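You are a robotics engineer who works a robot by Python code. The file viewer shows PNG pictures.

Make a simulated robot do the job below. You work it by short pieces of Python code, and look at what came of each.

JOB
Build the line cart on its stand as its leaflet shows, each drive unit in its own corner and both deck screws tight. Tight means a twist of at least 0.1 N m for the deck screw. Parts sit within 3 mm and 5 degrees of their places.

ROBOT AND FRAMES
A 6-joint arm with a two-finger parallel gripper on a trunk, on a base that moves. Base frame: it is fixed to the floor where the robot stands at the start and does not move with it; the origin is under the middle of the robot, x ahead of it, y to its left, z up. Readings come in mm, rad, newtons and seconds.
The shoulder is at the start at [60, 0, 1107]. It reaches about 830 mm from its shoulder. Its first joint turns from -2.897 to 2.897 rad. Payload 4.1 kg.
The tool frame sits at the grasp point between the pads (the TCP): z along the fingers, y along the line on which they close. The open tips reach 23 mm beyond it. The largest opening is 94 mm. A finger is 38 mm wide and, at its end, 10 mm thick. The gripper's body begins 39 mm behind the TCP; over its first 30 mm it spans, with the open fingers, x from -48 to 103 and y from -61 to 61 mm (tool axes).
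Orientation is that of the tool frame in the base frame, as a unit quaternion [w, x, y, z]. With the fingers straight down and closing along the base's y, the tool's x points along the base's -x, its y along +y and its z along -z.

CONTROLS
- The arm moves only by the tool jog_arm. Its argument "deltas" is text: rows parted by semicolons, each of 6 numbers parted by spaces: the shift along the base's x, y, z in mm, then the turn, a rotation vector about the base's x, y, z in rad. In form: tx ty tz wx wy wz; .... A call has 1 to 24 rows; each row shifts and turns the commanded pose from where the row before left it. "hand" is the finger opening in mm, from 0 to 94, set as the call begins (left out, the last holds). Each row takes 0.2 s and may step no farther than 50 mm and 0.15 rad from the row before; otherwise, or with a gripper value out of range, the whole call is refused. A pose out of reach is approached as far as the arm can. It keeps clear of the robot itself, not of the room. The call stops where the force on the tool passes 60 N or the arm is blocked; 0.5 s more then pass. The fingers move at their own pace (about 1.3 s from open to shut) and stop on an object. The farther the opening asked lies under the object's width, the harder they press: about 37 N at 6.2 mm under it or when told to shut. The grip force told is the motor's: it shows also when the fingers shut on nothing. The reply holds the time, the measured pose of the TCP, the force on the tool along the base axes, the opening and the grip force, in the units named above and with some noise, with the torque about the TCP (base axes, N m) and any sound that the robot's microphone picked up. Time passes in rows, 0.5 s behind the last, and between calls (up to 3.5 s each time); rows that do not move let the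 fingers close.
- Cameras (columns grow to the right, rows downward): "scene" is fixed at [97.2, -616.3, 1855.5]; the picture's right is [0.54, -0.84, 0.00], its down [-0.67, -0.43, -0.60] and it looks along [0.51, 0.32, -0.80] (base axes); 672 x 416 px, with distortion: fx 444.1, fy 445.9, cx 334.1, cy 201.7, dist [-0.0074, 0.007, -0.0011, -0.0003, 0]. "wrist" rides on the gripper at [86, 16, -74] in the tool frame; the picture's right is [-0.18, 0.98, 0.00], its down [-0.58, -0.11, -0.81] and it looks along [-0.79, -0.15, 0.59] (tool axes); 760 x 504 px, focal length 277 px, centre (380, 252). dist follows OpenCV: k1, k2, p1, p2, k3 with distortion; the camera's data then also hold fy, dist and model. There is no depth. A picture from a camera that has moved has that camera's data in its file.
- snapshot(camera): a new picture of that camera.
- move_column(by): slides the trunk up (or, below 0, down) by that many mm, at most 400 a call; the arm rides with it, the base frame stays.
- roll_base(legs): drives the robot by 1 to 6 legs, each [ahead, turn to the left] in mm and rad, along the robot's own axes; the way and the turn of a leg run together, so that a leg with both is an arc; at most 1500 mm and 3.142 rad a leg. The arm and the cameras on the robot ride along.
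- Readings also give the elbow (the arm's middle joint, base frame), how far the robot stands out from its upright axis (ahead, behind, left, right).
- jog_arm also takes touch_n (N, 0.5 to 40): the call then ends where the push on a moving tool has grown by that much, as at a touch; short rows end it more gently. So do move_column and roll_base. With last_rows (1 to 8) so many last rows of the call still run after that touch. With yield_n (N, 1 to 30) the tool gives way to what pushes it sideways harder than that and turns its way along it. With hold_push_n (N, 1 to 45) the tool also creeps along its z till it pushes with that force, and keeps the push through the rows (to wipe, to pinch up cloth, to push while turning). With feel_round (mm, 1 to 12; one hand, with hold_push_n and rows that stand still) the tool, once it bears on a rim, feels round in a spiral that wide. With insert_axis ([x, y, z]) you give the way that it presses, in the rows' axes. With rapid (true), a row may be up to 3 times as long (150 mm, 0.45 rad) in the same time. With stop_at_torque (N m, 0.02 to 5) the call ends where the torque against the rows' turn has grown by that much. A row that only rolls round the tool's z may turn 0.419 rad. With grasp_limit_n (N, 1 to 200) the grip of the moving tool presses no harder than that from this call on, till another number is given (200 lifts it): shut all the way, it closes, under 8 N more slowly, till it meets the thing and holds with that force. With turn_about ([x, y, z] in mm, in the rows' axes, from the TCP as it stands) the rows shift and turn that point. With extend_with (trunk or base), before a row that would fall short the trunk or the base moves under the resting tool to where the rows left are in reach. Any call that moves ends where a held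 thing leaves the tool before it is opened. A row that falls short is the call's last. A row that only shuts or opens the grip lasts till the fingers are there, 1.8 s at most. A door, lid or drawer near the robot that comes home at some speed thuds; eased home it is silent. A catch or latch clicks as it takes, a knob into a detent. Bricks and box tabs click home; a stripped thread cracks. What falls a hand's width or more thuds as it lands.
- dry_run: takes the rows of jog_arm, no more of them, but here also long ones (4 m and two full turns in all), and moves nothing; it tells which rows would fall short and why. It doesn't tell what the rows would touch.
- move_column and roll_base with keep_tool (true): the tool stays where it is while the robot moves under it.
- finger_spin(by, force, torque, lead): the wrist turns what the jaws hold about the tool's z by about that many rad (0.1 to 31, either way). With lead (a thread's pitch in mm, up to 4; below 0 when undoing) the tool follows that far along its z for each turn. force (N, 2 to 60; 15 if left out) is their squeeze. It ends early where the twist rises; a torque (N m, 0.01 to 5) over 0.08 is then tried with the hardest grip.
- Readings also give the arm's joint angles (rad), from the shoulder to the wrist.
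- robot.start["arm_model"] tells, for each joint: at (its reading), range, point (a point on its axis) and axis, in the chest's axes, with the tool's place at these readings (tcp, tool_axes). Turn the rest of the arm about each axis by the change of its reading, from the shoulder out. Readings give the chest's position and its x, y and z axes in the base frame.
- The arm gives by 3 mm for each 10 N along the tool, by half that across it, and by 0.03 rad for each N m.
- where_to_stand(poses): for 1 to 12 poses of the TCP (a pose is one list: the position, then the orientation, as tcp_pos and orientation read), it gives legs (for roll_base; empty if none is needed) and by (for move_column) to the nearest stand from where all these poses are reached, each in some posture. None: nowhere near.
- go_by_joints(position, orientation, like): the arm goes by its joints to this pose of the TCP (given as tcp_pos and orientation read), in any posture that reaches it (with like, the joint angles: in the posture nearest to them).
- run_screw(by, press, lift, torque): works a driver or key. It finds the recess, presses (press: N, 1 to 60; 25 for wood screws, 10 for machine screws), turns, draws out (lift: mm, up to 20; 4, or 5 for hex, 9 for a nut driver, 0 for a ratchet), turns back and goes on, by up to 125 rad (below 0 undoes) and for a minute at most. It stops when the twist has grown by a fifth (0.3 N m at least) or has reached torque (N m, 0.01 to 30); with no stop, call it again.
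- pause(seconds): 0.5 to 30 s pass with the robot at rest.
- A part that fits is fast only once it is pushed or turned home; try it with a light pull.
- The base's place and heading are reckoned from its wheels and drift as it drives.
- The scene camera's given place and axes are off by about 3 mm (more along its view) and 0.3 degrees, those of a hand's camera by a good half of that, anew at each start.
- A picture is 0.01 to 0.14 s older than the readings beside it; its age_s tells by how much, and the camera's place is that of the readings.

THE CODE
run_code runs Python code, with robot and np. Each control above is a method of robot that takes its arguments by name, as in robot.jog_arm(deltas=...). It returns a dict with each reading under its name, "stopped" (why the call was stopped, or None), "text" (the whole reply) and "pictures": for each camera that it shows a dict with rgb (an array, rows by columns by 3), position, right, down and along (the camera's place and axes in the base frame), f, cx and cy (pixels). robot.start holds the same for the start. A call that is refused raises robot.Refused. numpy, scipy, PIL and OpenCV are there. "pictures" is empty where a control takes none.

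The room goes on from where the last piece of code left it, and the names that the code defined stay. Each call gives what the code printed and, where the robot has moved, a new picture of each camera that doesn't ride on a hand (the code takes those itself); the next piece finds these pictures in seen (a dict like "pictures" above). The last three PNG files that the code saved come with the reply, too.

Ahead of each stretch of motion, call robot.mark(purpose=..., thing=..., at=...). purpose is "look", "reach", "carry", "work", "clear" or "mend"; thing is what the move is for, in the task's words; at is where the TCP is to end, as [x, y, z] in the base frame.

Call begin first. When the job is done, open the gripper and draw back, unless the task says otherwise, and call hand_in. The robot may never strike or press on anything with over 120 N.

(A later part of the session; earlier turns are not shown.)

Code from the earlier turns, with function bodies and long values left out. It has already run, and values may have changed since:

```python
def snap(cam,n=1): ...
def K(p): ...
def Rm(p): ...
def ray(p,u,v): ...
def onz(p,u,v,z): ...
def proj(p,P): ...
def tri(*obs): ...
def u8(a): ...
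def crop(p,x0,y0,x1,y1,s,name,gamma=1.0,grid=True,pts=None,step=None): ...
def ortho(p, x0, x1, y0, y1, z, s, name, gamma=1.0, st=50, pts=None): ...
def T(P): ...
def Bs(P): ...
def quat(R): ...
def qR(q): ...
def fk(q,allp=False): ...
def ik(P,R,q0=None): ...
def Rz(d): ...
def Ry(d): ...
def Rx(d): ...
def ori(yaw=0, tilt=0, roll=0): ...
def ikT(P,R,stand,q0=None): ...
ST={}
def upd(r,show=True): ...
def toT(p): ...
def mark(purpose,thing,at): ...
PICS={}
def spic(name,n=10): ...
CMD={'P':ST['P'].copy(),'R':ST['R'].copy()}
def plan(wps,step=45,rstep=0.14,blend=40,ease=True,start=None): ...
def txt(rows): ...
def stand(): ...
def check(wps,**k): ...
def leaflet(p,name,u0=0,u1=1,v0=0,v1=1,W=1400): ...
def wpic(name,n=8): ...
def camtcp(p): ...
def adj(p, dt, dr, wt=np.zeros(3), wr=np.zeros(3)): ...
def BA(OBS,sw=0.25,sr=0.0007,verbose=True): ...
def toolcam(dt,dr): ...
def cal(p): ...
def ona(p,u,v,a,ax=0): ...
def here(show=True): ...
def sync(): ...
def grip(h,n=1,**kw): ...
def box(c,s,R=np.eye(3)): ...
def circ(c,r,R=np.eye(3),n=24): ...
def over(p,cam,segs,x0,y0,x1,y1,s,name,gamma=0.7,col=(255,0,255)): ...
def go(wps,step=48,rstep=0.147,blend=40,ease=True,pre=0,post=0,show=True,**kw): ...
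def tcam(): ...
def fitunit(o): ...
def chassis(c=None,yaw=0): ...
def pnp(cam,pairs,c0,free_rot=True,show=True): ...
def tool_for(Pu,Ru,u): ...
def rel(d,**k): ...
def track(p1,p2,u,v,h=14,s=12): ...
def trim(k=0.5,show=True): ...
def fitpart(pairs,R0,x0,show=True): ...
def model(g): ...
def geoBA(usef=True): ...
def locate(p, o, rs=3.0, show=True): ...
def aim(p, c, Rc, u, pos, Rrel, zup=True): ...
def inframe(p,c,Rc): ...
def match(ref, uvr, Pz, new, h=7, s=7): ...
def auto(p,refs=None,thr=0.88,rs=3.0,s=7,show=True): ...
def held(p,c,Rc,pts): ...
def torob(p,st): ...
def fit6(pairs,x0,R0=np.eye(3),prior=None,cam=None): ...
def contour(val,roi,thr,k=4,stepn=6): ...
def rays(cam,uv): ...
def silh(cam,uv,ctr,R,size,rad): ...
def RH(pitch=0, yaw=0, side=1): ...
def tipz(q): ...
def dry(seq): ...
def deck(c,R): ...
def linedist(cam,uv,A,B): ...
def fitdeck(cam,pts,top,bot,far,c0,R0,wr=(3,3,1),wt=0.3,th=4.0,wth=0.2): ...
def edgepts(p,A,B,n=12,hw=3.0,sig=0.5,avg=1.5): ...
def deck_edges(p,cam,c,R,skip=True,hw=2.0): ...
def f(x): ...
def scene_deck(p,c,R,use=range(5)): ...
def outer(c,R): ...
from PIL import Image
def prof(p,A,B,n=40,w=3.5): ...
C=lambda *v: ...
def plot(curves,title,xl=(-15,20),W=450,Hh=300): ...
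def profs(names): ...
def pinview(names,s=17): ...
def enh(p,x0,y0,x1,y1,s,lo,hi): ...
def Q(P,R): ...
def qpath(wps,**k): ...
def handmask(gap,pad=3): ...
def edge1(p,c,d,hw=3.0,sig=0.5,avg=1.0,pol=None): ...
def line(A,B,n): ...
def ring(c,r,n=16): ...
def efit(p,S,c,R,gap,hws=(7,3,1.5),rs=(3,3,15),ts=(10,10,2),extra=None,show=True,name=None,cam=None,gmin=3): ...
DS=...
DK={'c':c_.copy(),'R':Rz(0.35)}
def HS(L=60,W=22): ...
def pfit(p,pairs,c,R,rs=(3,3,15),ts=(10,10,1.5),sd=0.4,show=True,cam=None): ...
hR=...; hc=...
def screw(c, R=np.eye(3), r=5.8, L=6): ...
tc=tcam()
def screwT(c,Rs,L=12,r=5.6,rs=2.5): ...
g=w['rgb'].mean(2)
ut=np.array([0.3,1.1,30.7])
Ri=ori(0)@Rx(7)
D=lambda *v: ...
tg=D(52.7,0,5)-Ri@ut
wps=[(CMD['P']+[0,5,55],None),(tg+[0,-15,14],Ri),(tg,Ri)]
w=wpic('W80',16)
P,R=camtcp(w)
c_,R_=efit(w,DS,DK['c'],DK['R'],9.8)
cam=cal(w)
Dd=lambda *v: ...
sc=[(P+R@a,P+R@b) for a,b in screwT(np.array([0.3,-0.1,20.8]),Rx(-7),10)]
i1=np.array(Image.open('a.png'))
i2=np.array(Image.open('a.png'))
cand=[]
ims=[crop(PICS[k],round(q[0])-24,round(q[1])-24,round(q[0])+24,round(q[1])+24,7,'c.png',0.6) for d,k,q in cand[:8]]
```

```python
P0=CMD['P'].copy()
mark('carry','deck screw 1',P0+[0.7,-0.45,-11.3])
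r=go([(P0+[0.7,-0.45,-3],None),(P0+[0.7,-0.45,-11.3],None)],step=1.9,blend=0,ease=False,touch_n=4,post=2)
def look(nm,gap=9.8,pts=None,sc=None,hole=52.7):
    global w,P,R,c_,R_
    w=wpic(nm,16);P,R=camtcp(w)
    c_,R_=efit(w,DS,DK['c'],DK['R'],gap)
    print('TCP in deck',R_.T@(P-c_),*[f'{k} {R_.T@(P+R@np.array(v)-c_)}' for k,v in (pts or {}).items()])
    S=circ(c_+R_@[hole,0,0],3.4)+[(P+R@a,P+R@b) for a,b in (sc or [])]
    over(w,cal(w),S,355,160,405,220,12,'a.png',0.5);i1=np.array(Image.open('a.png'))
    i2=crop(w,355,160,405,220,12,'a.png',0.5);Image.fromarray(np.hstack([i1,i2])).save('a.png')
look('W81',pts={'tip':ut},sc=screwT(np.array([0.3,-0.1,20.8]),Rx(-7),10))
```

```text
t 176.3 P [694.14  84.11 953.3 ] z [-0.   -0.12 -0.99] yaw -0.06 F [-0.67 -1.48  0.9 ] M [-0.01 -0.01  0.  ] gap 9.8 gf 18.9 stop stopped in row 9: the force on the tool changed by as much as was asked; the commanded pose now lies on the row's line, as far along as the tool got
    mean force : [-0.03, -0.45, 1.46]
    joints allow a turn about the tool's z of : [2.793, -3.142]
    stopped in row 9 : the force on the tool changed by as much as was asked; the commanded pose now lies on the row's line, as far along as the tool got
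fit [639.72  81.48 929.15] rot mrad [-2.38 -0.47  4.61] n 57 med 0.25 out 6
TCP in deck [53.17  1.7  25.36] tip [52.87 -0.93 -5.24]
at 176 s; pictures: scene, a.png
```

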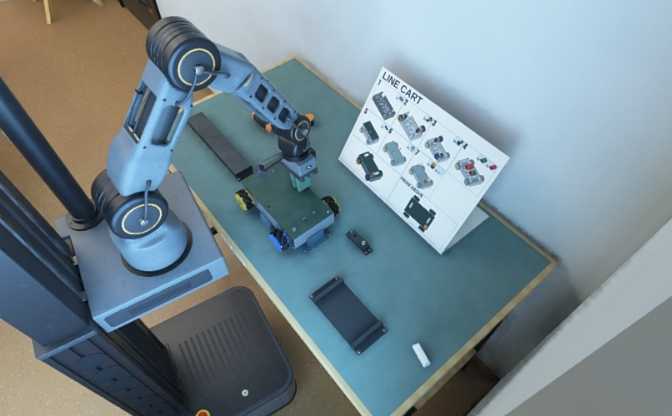

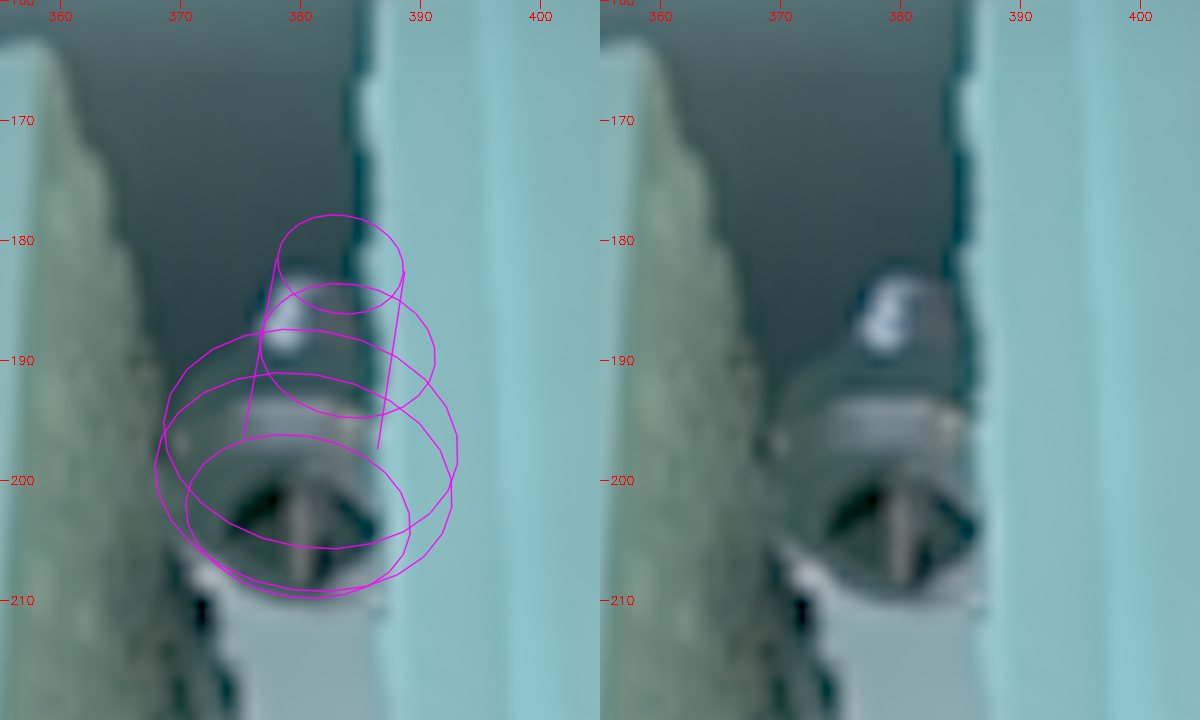

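```python
I,U,e=efit.last;print([(i,round(float(x),1)) for i,x in zip(I,e)])
over(w,cal(w),deck(c_,R_),0,60,300,240,4.4,'a.png');over(w,cal(w),deck(c_,R_),560,60,760,220,5,'b.png')
efit(PICS['W80'],DS,DK['c'],DK['R'],9.8);I,U,e=efit.last;print([(i,round(float(x),1)) for i,x in zip(I,e)])
for nm in('W80','W81'):
    p=PICS[nm];cc,RR=efit(p,DS,DK['c'],DK['R'],9.8,rs=(6,6,15),ts=(10,10,5),hws=(7,3,3,2,1.5));P_,Rt=camtcp(p);print(RR.T@(P_+Rt@ut-cc))
```

```text
[(0, 0.6), (1, 0.4), (2, 0.3), (3, 0.5), (4, 0.4), (5, -0.3), (6, -0.2), (7, -0.3), (8, -0.3), (9, -0.4), (10, -0.0), (11, -0.3), (12, -0.2), (24, 0.5), (25, 0.2), (26, 0.3), (27, 0.1), (28, -0.5), (29, -0.6), (30, -0.5), (31, -0.0), (32, -0.3), (33, -0.6), (34, -1.7), (35, -0.4), (36, 0.1), (37, 0.2), (38, 0.4), (39, 0.2), (48, 0.0), (49, -0.0), (50, -0.0), (51, 0.1), (52, 0.1), (53, 0.1), (54, 0.0), (55, 0.1), (56, 0.1), (57, -1.2), (58, -0.9), (59, -0.5), (60, -0.3), (61, 0.0), (62, -0.0), (63, 0.1), (82, 0.1), (83, -0.2), (84, 0.0), (85, 0.0), (86, -0.1), (87, -0.1), (137, -0.9), (138, -0.1), (139, 0.3), (140, 1.3), (141, -1.3), (142, 0.4)]
fit [641.11  81.29 928.11] rot mrad [-1.53  0.14  3.51] n 62 med 0.15 out 2
[(0, 0.4), (1, 0.3), (2, 0.4), (3, 0.2), (4, 0.4), (5, -0.2), (6, -0.1), (7, -0.1), (8, -0.1), (9, -0.4), (10, -0.0), (11, -0.3), (12, -0.3), (13, -0.2), (24, 0.5), (25, 0.3), (26, 0.3), (27, 0.4), (28, -0.5), (29, -0.4), (30, -0.3), (31, -0.8), (32, -0.2), (33, -0.6), (34, -0.0), (35, -0.3), (36, 0.4), (37, 0.4), (38, 0.4), (39, 0.8), (46, -0.1), (47, -0.1), (48, 0.1), (49, 0.0), (50, -0.0), (51, 0.1), (52, 0.1), (53, -0.0), (54, 0.0), (55, 0.0), (56, 0.2), (57, -0.0), (58, -0.2), (59, -0.1), (60, -0.1), (61, -0.2), (62, 0.1), (63, 0.0), (80, 0.1), (81, -0.0), (82, 0.0), (83, 0.0), (84, -0.1), (85, -0.1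), (86, -0.1), (87, -0.0), (137, 0.4), (138, -0.1), (139, -0.0), (140, -0.1), (141, 0.3), (142, 1.1)]
fit [641.11  81.33 928.1 ] rot mrad [-1.79  0.16  3.29] n 62 med 0.17 out 3
[52.17  0.42  5.32]
fit [639.64  81.68 929.16] rot mrad [-3.38 -0.27  2.88] n 58 med 0.22 out 6
[52.95 -1.03 -5.24]
at 176 s; pictures: a.png, b.png
```

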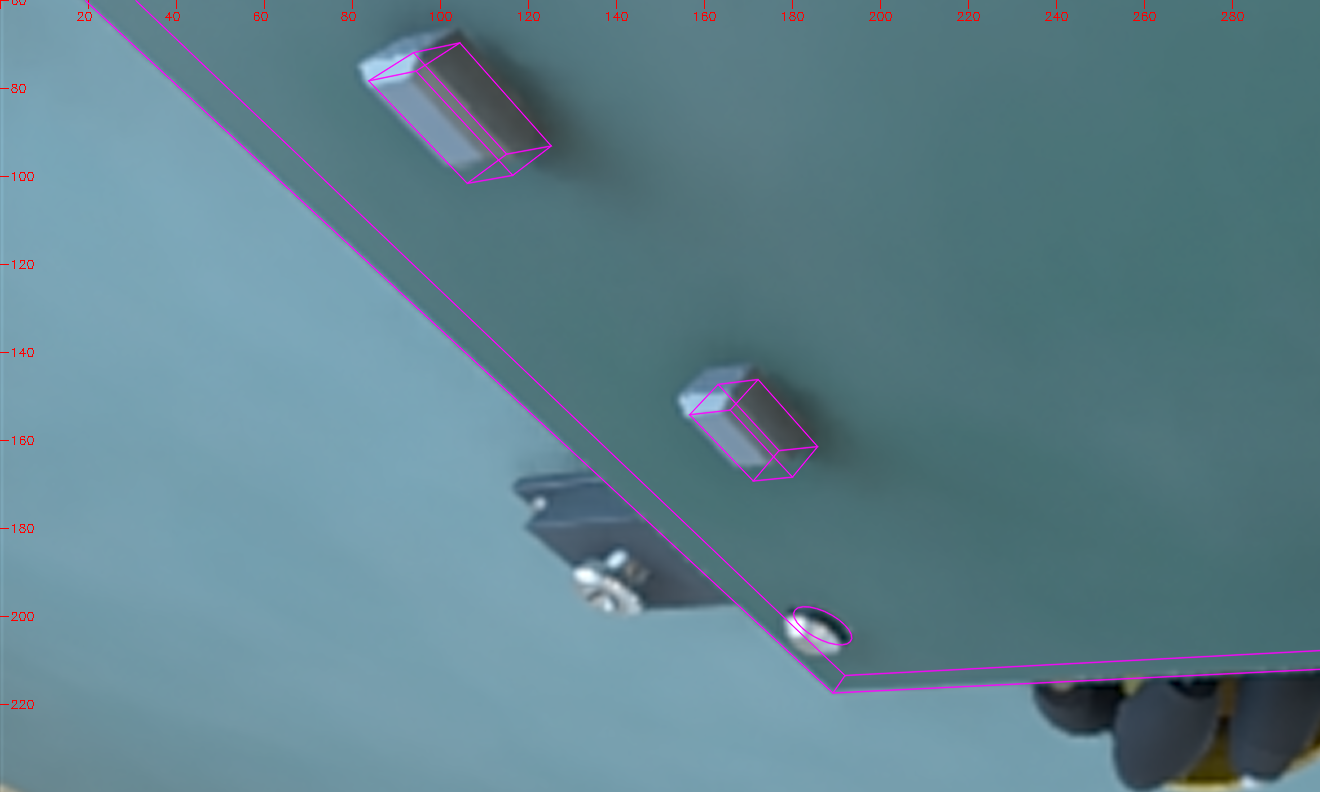

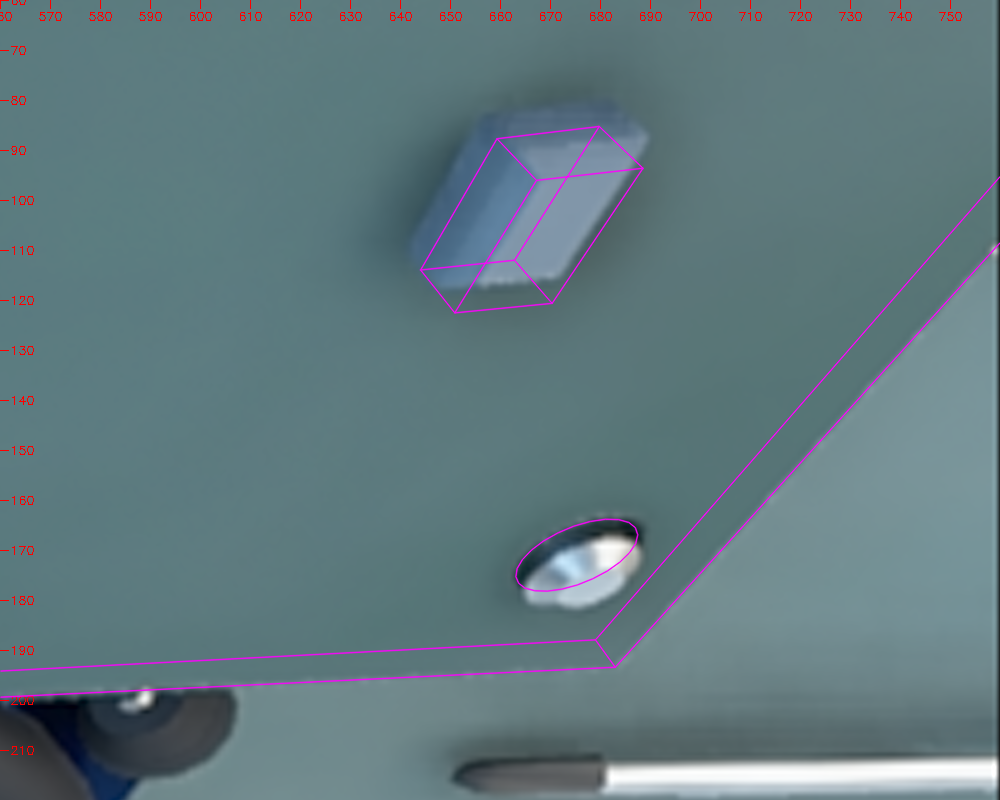

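```python
mark('work','deck screw 1',CMD['P']+[0,0.9,-1])
r=go([(CMD['P']+[0,0.95,0],None)],step=0.35,ease=False,post=3,hold_push_n=3,insert_axis=[0,0,-1])
print(r['text'][-300:])
look('W82',pts={'tip':ut},sc=screwT(np.array([0.3,-0.1,20.8]),Rx(-7),10))
```

```text
t 177.7 P [694.23  84.14 953.3 ] z [ 0.   -0.13 -0.99] yaw -0.31 F [ 0.2  -4.78  3.1 ] M [-0.07 -0.02 -0.04] gap 9.8 gf 18.0 stop None
    mean force : [-1.52, -3.74, 2.54]
    joints allow a turn about the tool's z of : [2.793, -3.142]
turn about the tool's z of: [2.793, -3.142]
trunk travel left (down, up): [-588.0, 2.0]
robot x, y, heading: [276.6, 32.9, -0.477]
stands out: [497.0, 262.0, 271.0, 268.0]
chest position: [272.6, 34.9, 1157.5]
chest axes: [[0.8894, -0.4571, 0.0001], [0.4571, 0.8894, 0.0003], [-0.0002, -0.0003, 1.0]]
fit [641.22  81.41 929.52] rot mrad [-2.74 -0.31  3.69] n 57 med 0.29 out 5
TCP in deck [53.12  1.83 25.32] tip [52.84 -0.85 -5.29]
at 178 s; pictures: scene, a.png
```

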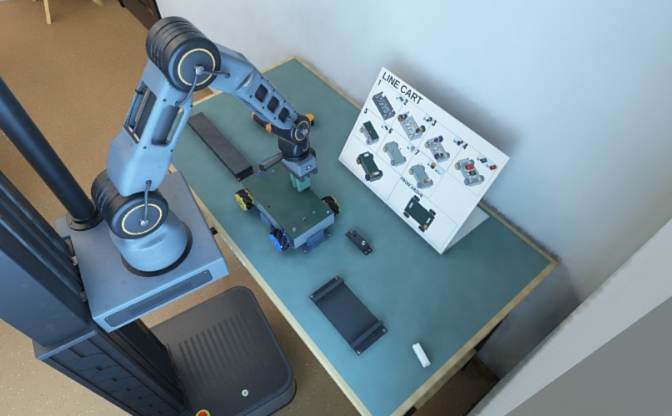

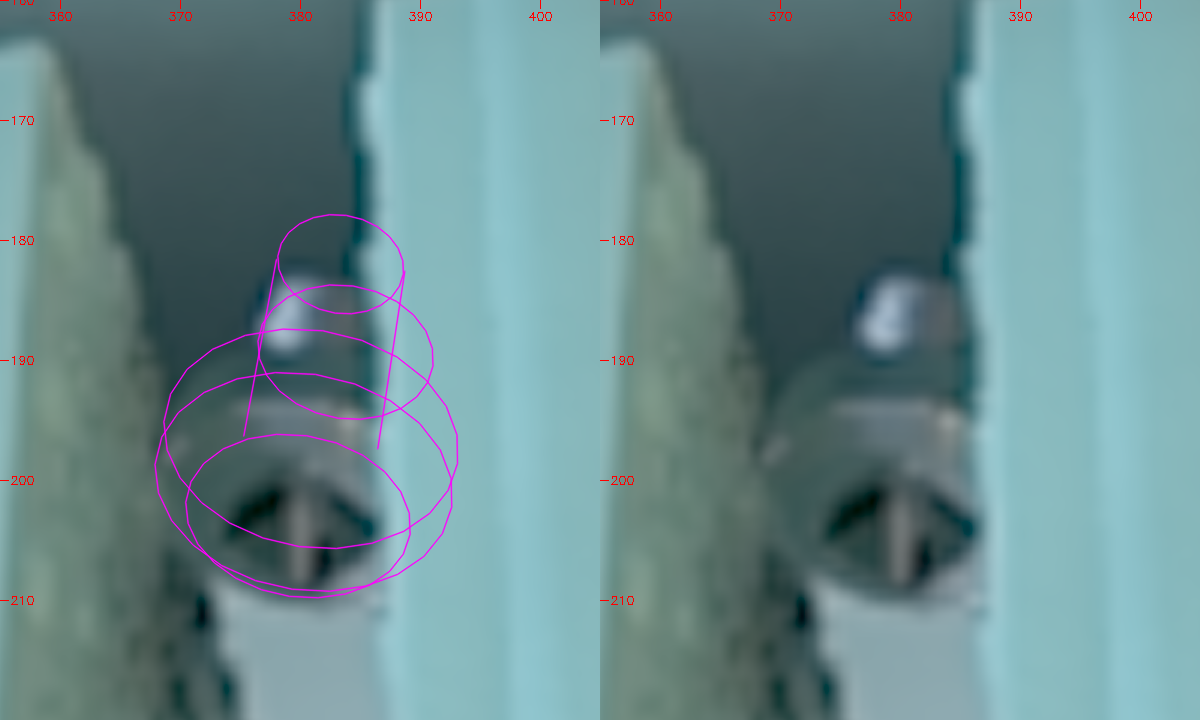

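```python
CMD['P']=D(53.4,2.5,24.5)
mark('reach','deck screw 1',D(52.9,-0.3,27.2))
r=go([(D(53.2,1.9,25.2),None),(D(52.9,-0.3,27.2),ori(0))],step=1.0,rstep=0.06,blend=0,ease=False,pre=1,post=1,hand=20)
look('W83',gap=20)
S=screw(c_+R_@[52.7,0,5],r=5.6,L=5)
over(w,cal(w),S,355,160,405,220,12,'b.png',0.5)
```

```text
t 179.7 P [694.25  80.89 957.2 ] z [ 0.  0. -1.] yaw -0.15 F [ 0.04  0.85 -0.5 ] M [0.01 0.   0.01] gap 19.9 gf 0.0 stop None
    joints allow a turn about the tool's z of : [2.967, -2.967]
fit [641.18  80.68 929.1 ] rot mrad [-2.14  0.7   5.58] n 69 med 0.29 out 17
TCP in deck [53.84  0.29 26.61]
at 180 s; pictures: scene, a.png, b.png
```

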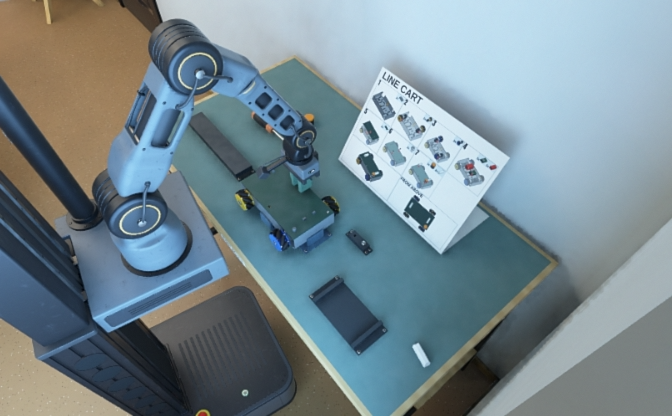

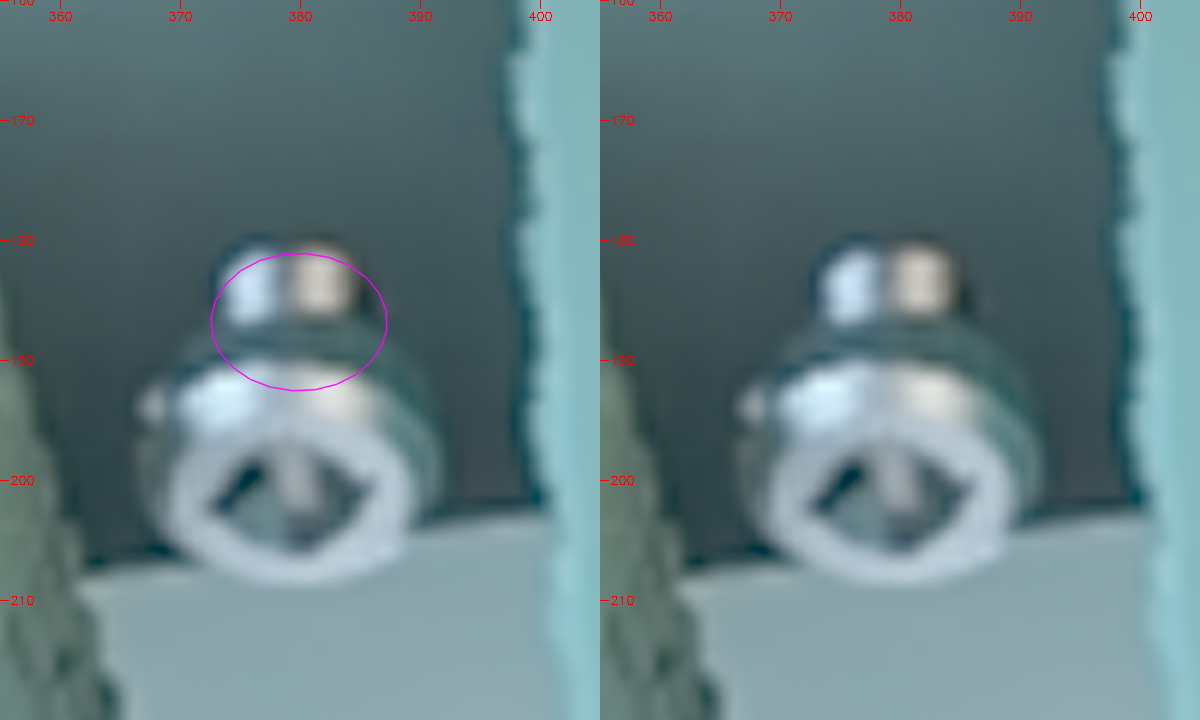

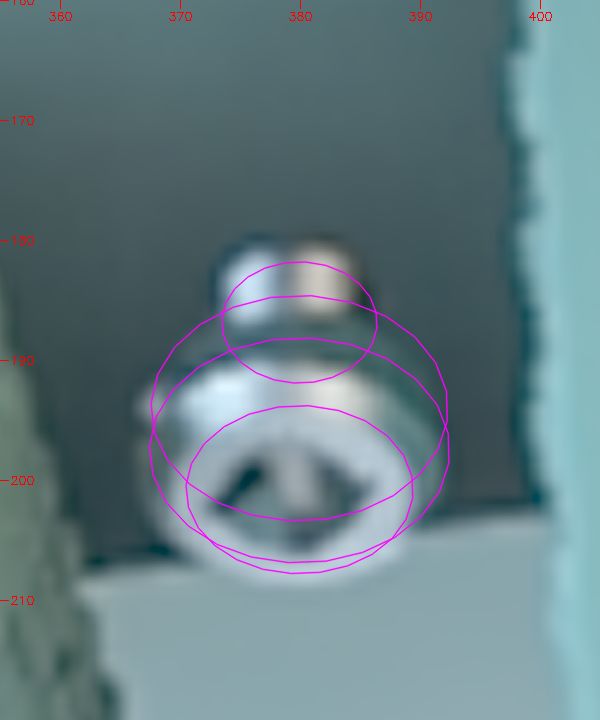

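```python
print(onz(tc,379.3,201.6,16.4))
mark('work','deck screw 1',CMD['P']+[-1.4,-0.4,0])
r=rel([-1.4,-0.4,1.4],ease=False)
look('W84',gap=20)
i0=np.array(Image.open('a.png'))[:,:600]
r=upd(robot.finger_spin(by=9.4,force=15,torque=0.15,lead=0.8))
print(r['text'][-500:]);sync()
look('W85',gap=r['finger_gap'])
Image.fromarray(np.hstack([i0,np.array(Image.open('a.png'))[:,:600]])).save('a.png')
over(w,cal(w),deck(c_,R_),0,0,760,300,1.8,'b.png')
```

```text
[ 1.66 -0.54 16.4 ]
t 180.3 P [692.    81.31 958.6 ] z [ 0.  0. -1.] yaw -0.15 F [0.73 0.34 0.4 ] M [ 0.02 -0.03  0.03] gap 19.9 gf 0.1 stop None
    joints allow a turn about the tool's z of : [2.967, -2.967]
fit [640.83  81.1  928.78] rot mrad [0.25 0.42 5.06] n 69 med 0.31 out 16
TCP in deck [51.71  0.24 28.38]
t 204.2 P [694.16  82.44 956.2 ] z [ 0.01 -0.01 -1.  ] yaw 0.66 F [-0.7  -0.12 -1.1 ] M [0.02 0.01 0.  ] gap 16.7 gf 0.0 stop None
    mean force : [0.01, -0.27, -0.04]
    fingers rolled : 9.407
    strokes : 5
force: [-0.7, 0.1, -1.1]
mean force: [0.01, -0.27, -0.04]
moment: [0.02, 0.0, 0.0]
finger_gap: 16.7
gripper_force: 0.0
joint angles: [-0.087, 0.531, 0.0, 2.098, -0.005, 0.506, -0.077]
elbow: [501.5, -64.9, 1408.7]
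trunk travel left (down, up): [-588.0, 2.0]
robot x, y, heading: [276.6, 32.9, -0.477]
stands out: [496.0, 262.0, 272.0, 268.0]
chest position: [272.9, 35.3, 1157.5]
chest axes: [[0.8896, -0.4568, -0.0001], [0.4568, 0.8896, -0.0001], [0.0001, 0.0, 1.0]]
fingers rolled: 9.407
strokes: 5
fit [641.66  80.45 929.29] rot mrad [-0.36 -0.2   5.69] n 69 med 0.26 out 10
TCP in deck [53.07 -0.06 26.69]
at 204 s; pictures: scene, a.png, b.png
```

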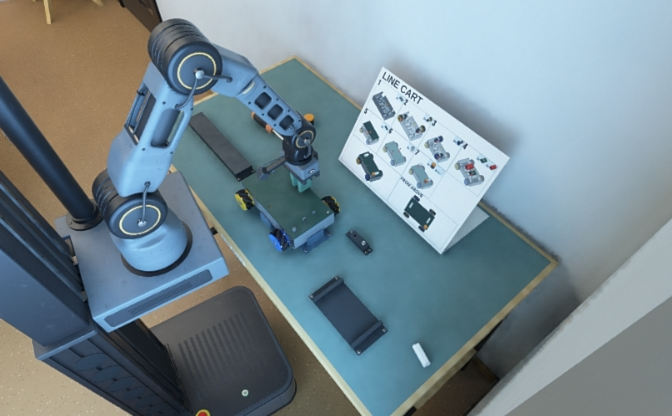

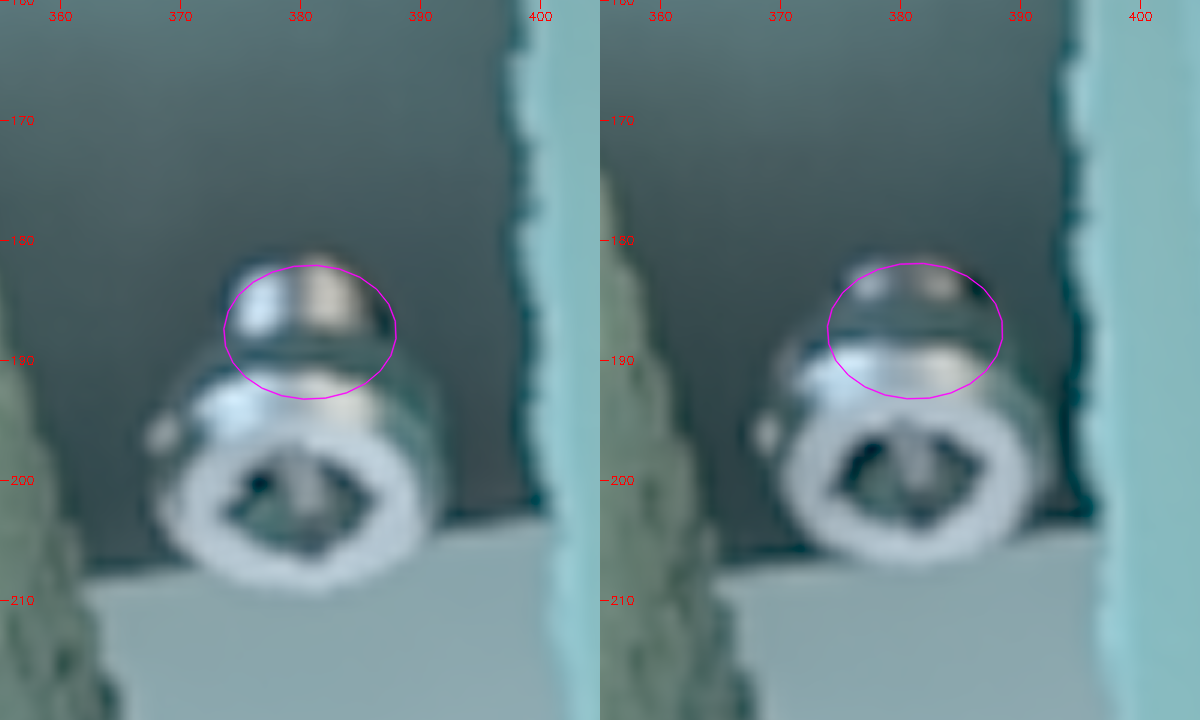

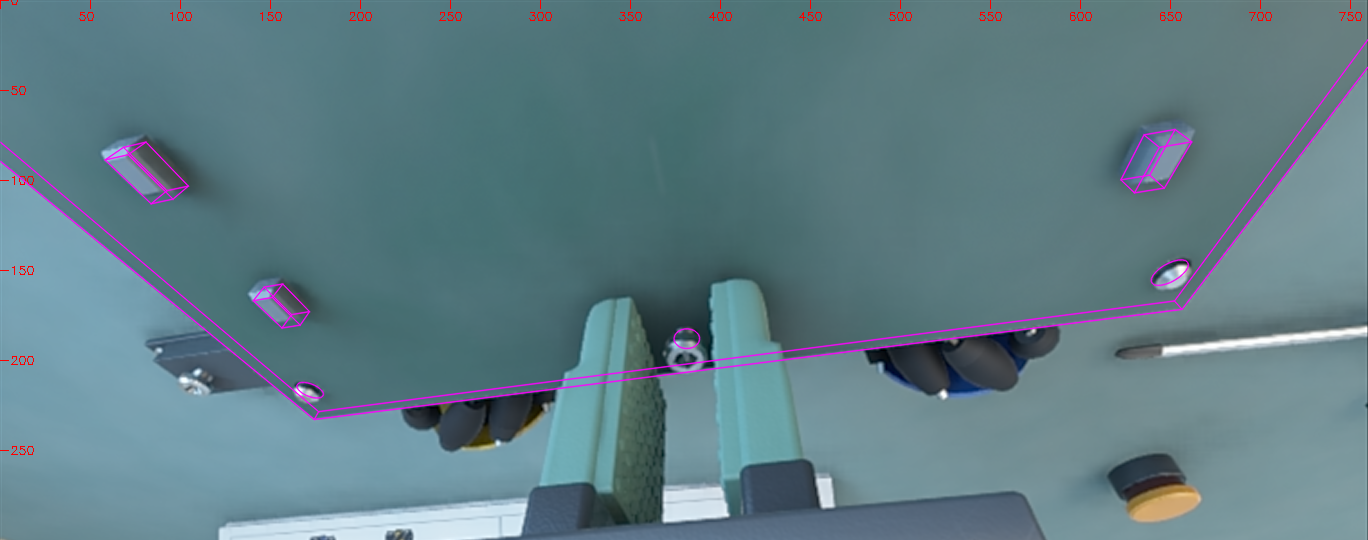

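```python
def headz(p,uv,hole=52.3,gap=17):
    cc,RR=efit(p,DS,DK['c'],DK['R'],gap,show=False);cm=inframe(p,cc,RR);X=ona(cm,*uv,hole,0);return X
print(headz(PICS['W84'],(380.2,202.2)),headz(PICS['W85'],(380.6,199.7)))
mark('work','deck screw 1',CMD['P']+[0,0,-3])
r=upd(robot.finger_spin(by=15.0,force=15,torque=0.15,lead=0.65))
sync()
look('W86',gap=r['finger_gap'])
```

```text
[52.3  -0.29 10.06] [52.3  -0.22  8.35]
t 236.9 P [693.99  80.7  955.5 ] z [ 0.01 -0.01 -1.  ] yaw -139.36 F [ 0.45  0.57 -0.5 ] M [-0.01 -0.01  0.01] gap 17.7 gf 0.1 stop None
    mean force : [0.09, 0.19, -0.02]
    fingers rolled : 14.992
    strokes : 6
fit [641.36  80.15 929.43] rot mrad [ 1.84 -0.19  3.5 ] n 97 med 0.15 out 14
TCP in deck [52.74  0.36 23.84]
at 237 s; pictures: scene, a.png
```

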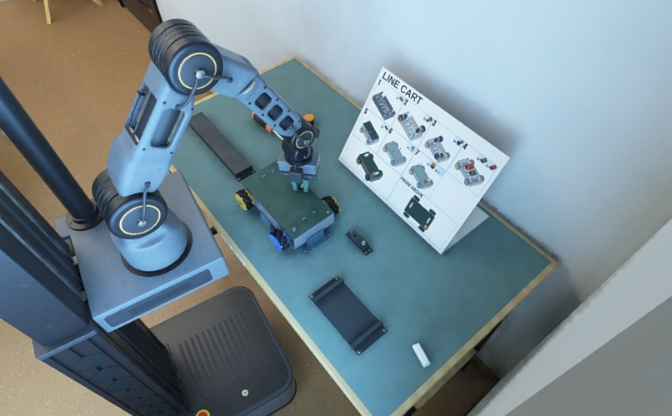

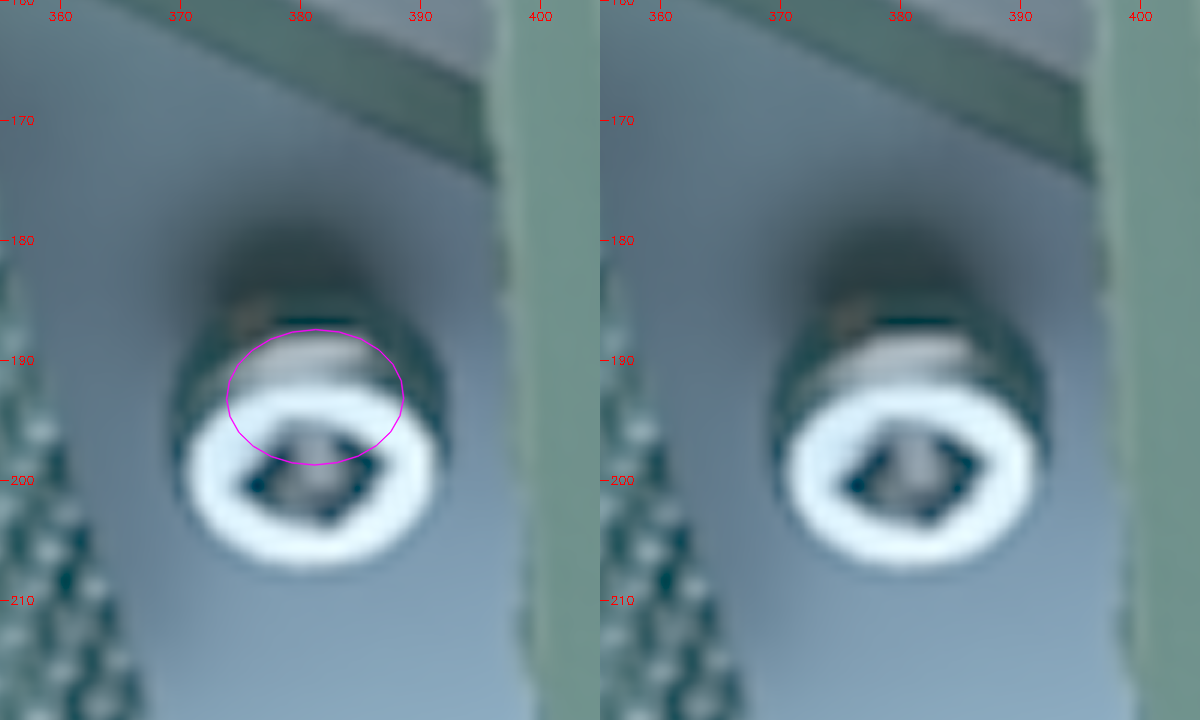

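```python
def headz(p,uv,hole=(52.4,-0.2),gap=17):
    cc,RR=efit(p,DS2,DK['c'],DK['R'],gap);cm=inframe(p,cc,RR)
    zs=np.arange(0,14,0.05);X=np.array([onz(cm,*uv,z) for z in zs]);k=np.argmin(np.linalg.norm(X[:,:2]-hole,axis=1))
    P,R=camtcp(p);print('head top',X[k],'TCP',RR.T@(P-cc),'tip centre',RR.T@(P+R@[0,0,23]-cc))
DS2=DS[:128]
headz(PICS['W84'],(380.2,202.2));headz(PICS['W85'],(380.6,199.7));headz(PICS['W86'],(380.9,199.5))
over(w,cal(w),deck(c_,R_),0,0,760,420,1.8,'b.png');print(ST['r']['joint angles'])
```

```text
fit [640.88  81.16 928.77] rot mrad [-0.17  0.37  5.03] n 54 med 0.27 out 6
head top [52.38 -0.34  9.95] TCP [51.66  0.17 28.39] tip centre [51.72  0.25  5.39]
fit [641.66  80.5  929.29] rot mrad [-0.66  0.02  5.61] n 53 med 0.2 out 1
head top [52.4  -0.29  8.25] TCP [53.06 -0.12 26.71] tip centre [53.21 -0.18  3.71]
fit [641.    80.71 929.03] rot mrad [-0.83  2.85  5.56] n 80 med 0.14 out 2
head top [52.68 -0.67  4.4 ] TCP [53.03 -0.37 24.4 ] tip centre [53.27 -0.51  1.4 ]
[-0.089, 0.534, 0.0, 2.1, -0.014, 0.497, 2.375]
at 237 s; pictures: b.png
```

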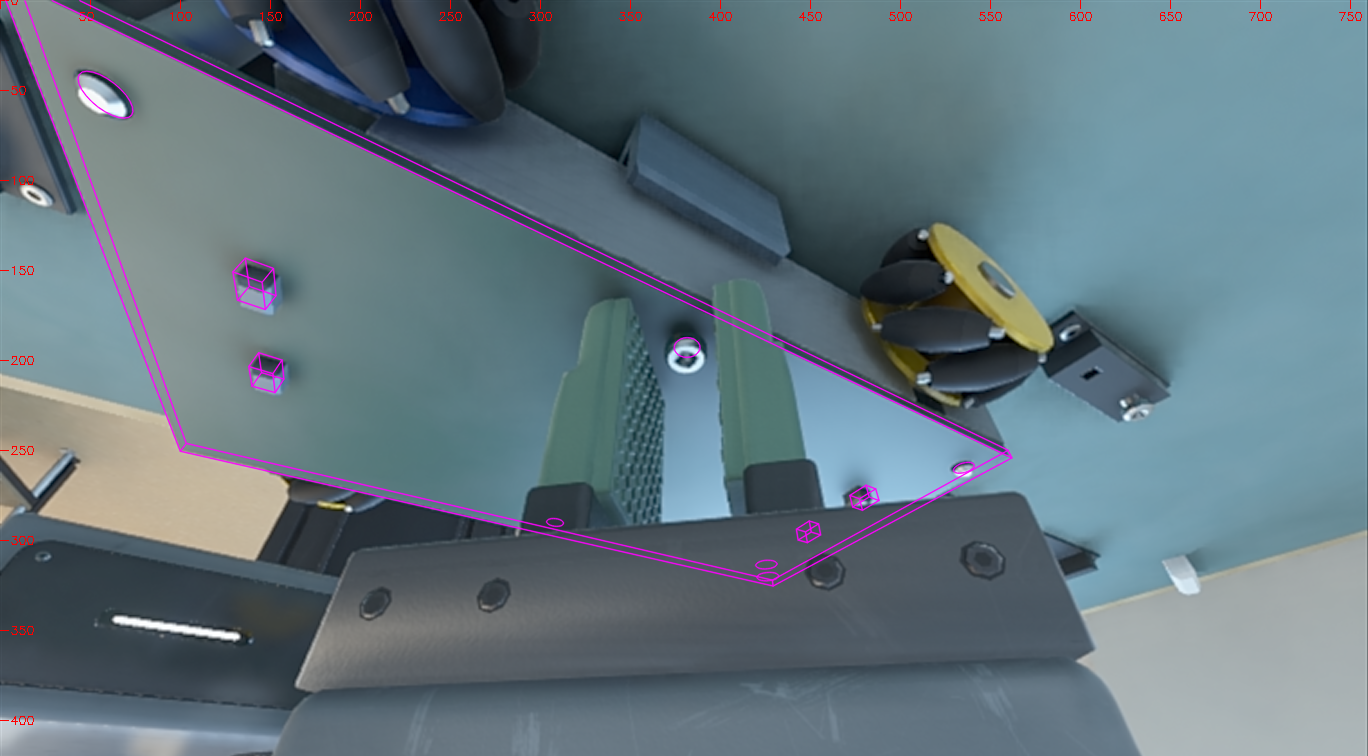

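```python
mark('work','deck screw 1',CMD['P']+[0,0,-0.6])
r=upd(robot.finger_spin(by=20.0,force=15,torque=0.2,lead=0.4))
print(r['text'].split('chest axes')[1])
sync()
look('W87',gap=r['finger_gap']);print(r['joint angles'])
over(w,cal(w),deck(c_,R_),0,0,760,420,1.8,'b.png')
```

```text
t 270.2 P [693.9   80.98 952.8 ] z [ 0.   -0.01 -1.  ] yaw -86.71 F [0.16 0.47 0.4 ] M [-0.   -0.03  0.  ] gap 17.0 gf 0.1 stop the twist at the wrist rose to the torque asked for
    mean force : [0.27, -0.2, 0.09]
    fingers rolled : 8.517
    strokes : 6
: [[0.8896, -0.4568, 0.0], [0.4568, 0.8896, -0.0001], [0.0001, 0.0, 1.0]]
fingers rolled: 8.517
strokes: 6
stopped: the twist at the wrist rose to the torque asked for
fit [640.94  82.22 930.21] rot mrad [-0.64 -0.3  -1.98] n 64 med 0.29 out 5
TCP in deck [52.91  0.36 22.64]
[-0.089, 0.539, 0.0, 2.096, -0.012, 0.501, 1.456]
at 270 s; pictures: scene, a.png, b.png
```

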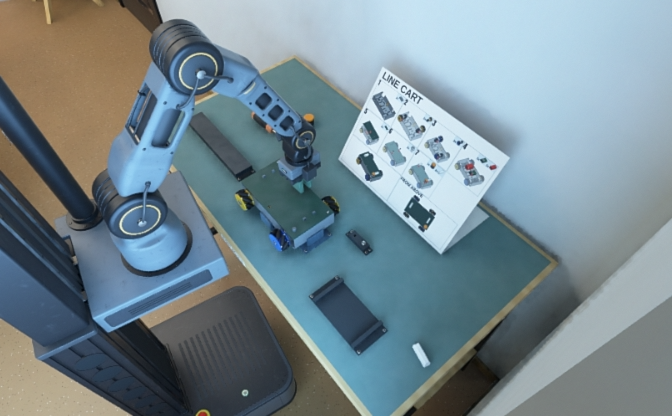

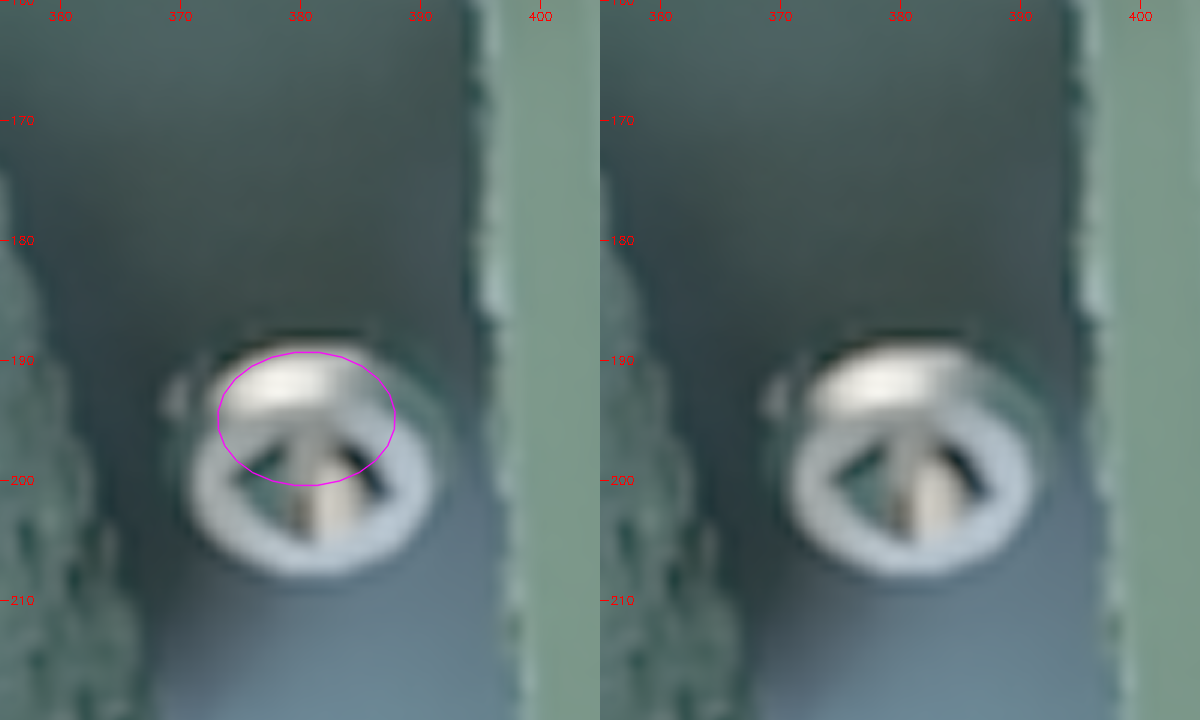

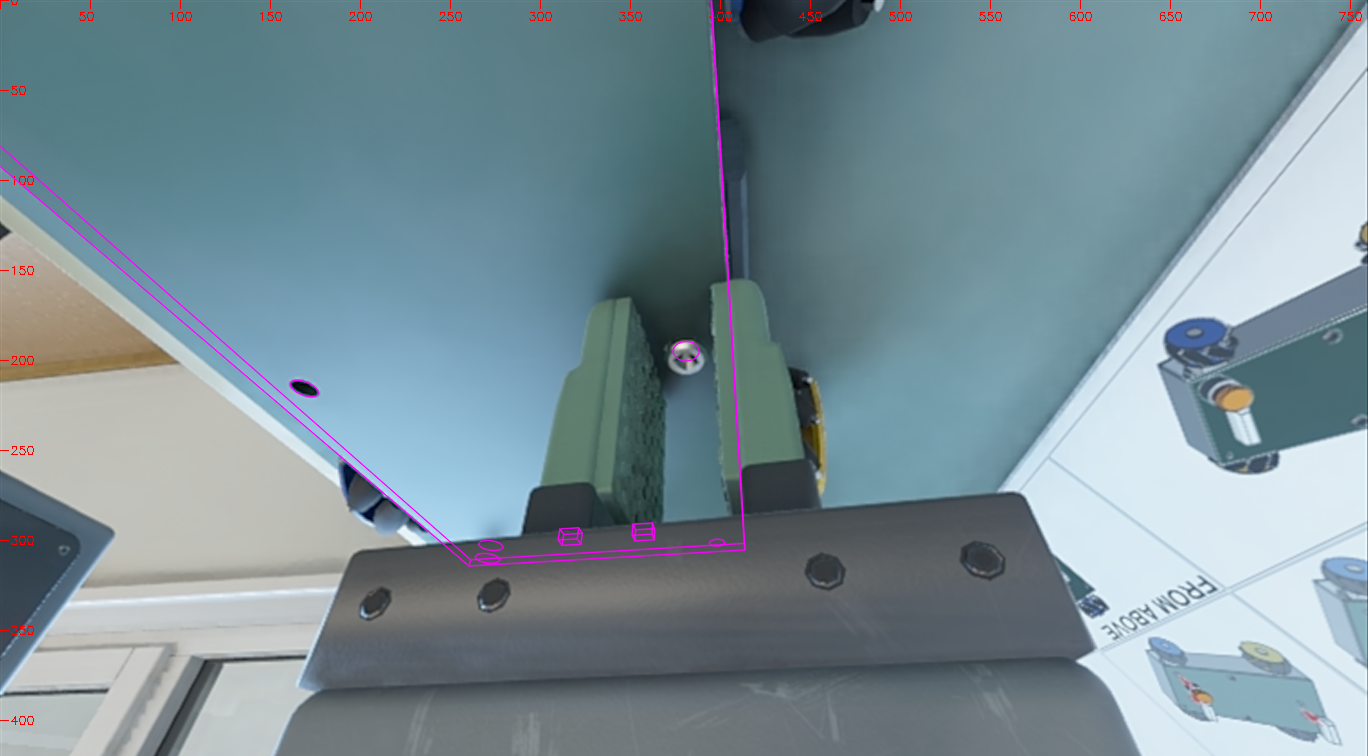

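```python
tgt=np.array([725.6,-136.0,917])
wps=[(CMD['P']+[2,-8,24],ori(-80)),([722,-110,972],ori(-8)),(tgt,ori(0))]
check(wps)
mark('reach','deck screw 2',[725.6,-136,901])
r=go(wps,post=1,hand=21)
w=wpic('W88',16);P,R=camtcp(w);print(P)
over(w,cal(w),box(hc-[0,0,5.5],[22,60,11],hR)+screw(hc+hR@[0,-17.2,5],L=5),310,100,520,215,6.4,'b.png')
crop(w,310,100,520,215,6.4,'a.png',0.7)
```

```text
rows 13 maxerr 0.0 qmin [-0.08  0.49  0.    1.67 -0.    0.54 -0.53] qmax [ 0.37  0.83  0.    2.09 -0.    0.69  1.37] qend [ 0.37  0.83  0.    1.67 -0.    0.64 -0.53]
t 273.3 P [ 723.92 -139.01  916.6 ] z [-0. -0. -1.] yaw -0.27 F [-0.13  0.06  0.3 ] M [ 0.02 -0.02  0.  ] gap 21.0 gf 0.0 stop None
    joints allow a turn about the tool's z of : [3.491, -2.443]
[ 724.69 -139.6   915.58]
at 273 s; pictures: scene, b.png, a.png
```

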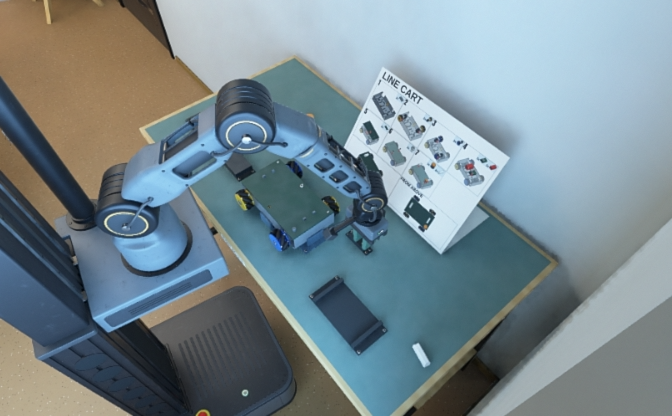

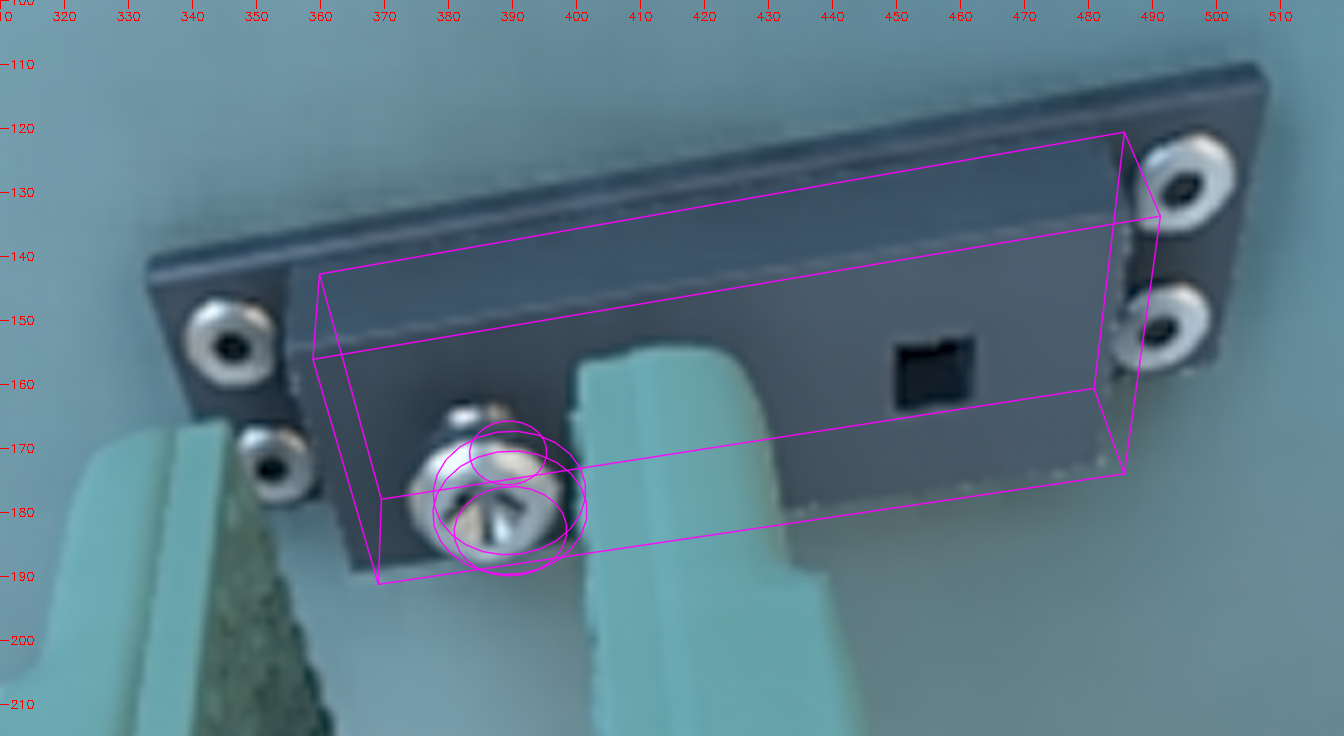

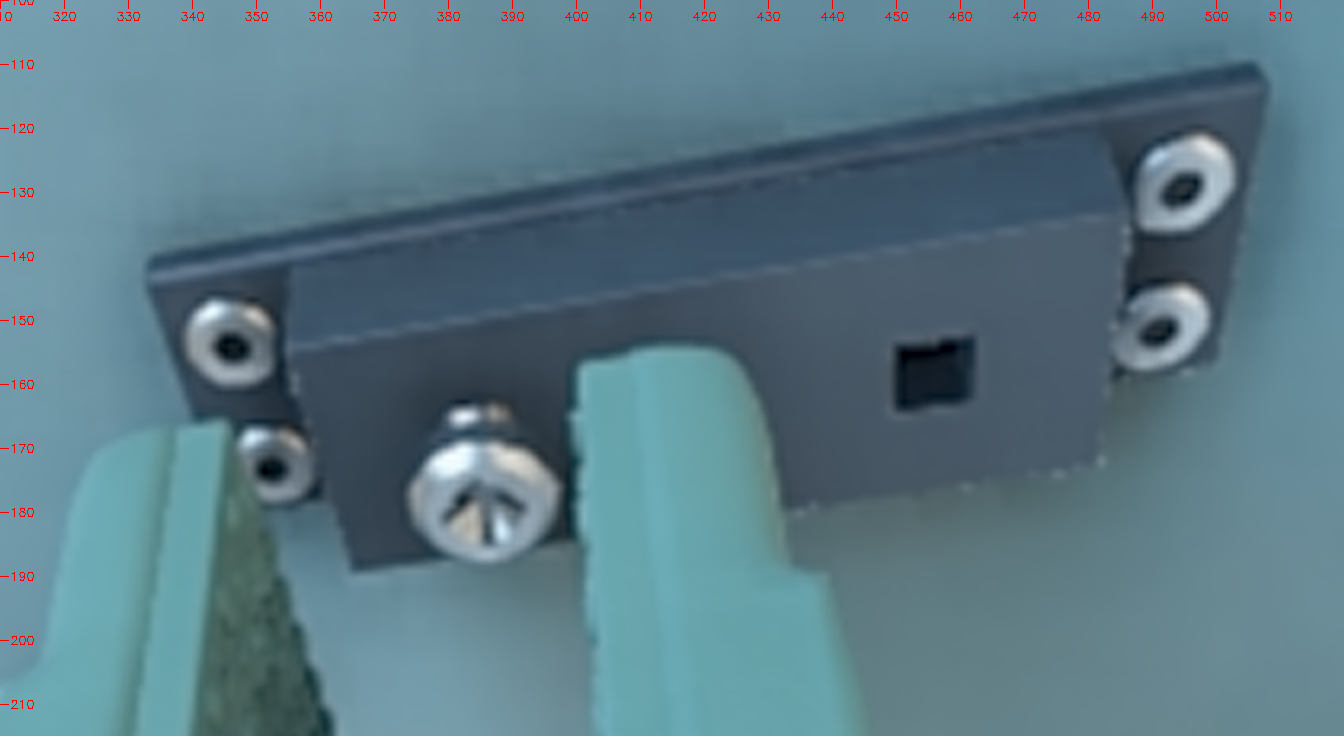

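```python
hc2,hR2=pfit(w,[([-11,30,0],(487,132.6)),([-11,-30,0],(354.7,154.6)),([11,-30,0],(365,189.4)),([11,30,0],(482,172))],hc,Rz(0))
print(ona(cal(w),385.8,180.5,hc2[0],0)-hc2)
tg=hc2+hR2@[0,-17.0+0.25,5+22.0];d=tg-P;print(d)
mark('reach','deck screw 2',CMD['P']+d)
r=go([(CMD['P']+d*[1,1,0.5],None),(CMD['P']+d,None)],step=8,blend=3,ease=False,post=2)
w=wpic('W89',16);P,R=camtcp(w);print(P)
over(w,tc,screwT(np.array([0,-0.25,21.5]),np.eye(3),5),330,130,520,230,7,'a.png')
```

```text
pfit [ 724.89 -120.3   874.66] [0.05 1.24 0.58] [-0.  -0.5 -0.  -0.3  0.3  0.3 -0.2  0.6]
[  0.   -17.1    8.63]
[  0.24   2.55 -13.92]
t 274.1 P [ 725.9  -135.73  903.2 ] z [-0. -0. -1.] yaw -0.27 F [ 1.33  0.44 -0.8 ] M [0.   0.05 0.02] gap 21.0 gf 0.2 stop None
    mean force : [0.0, -0.34, -0.29]
    joints allow a turn about the tool's z of : [3.491, -2.443]
[ 726.12 -136.68  902.8 ]
at 274 s; pictures: scene, a.png
```

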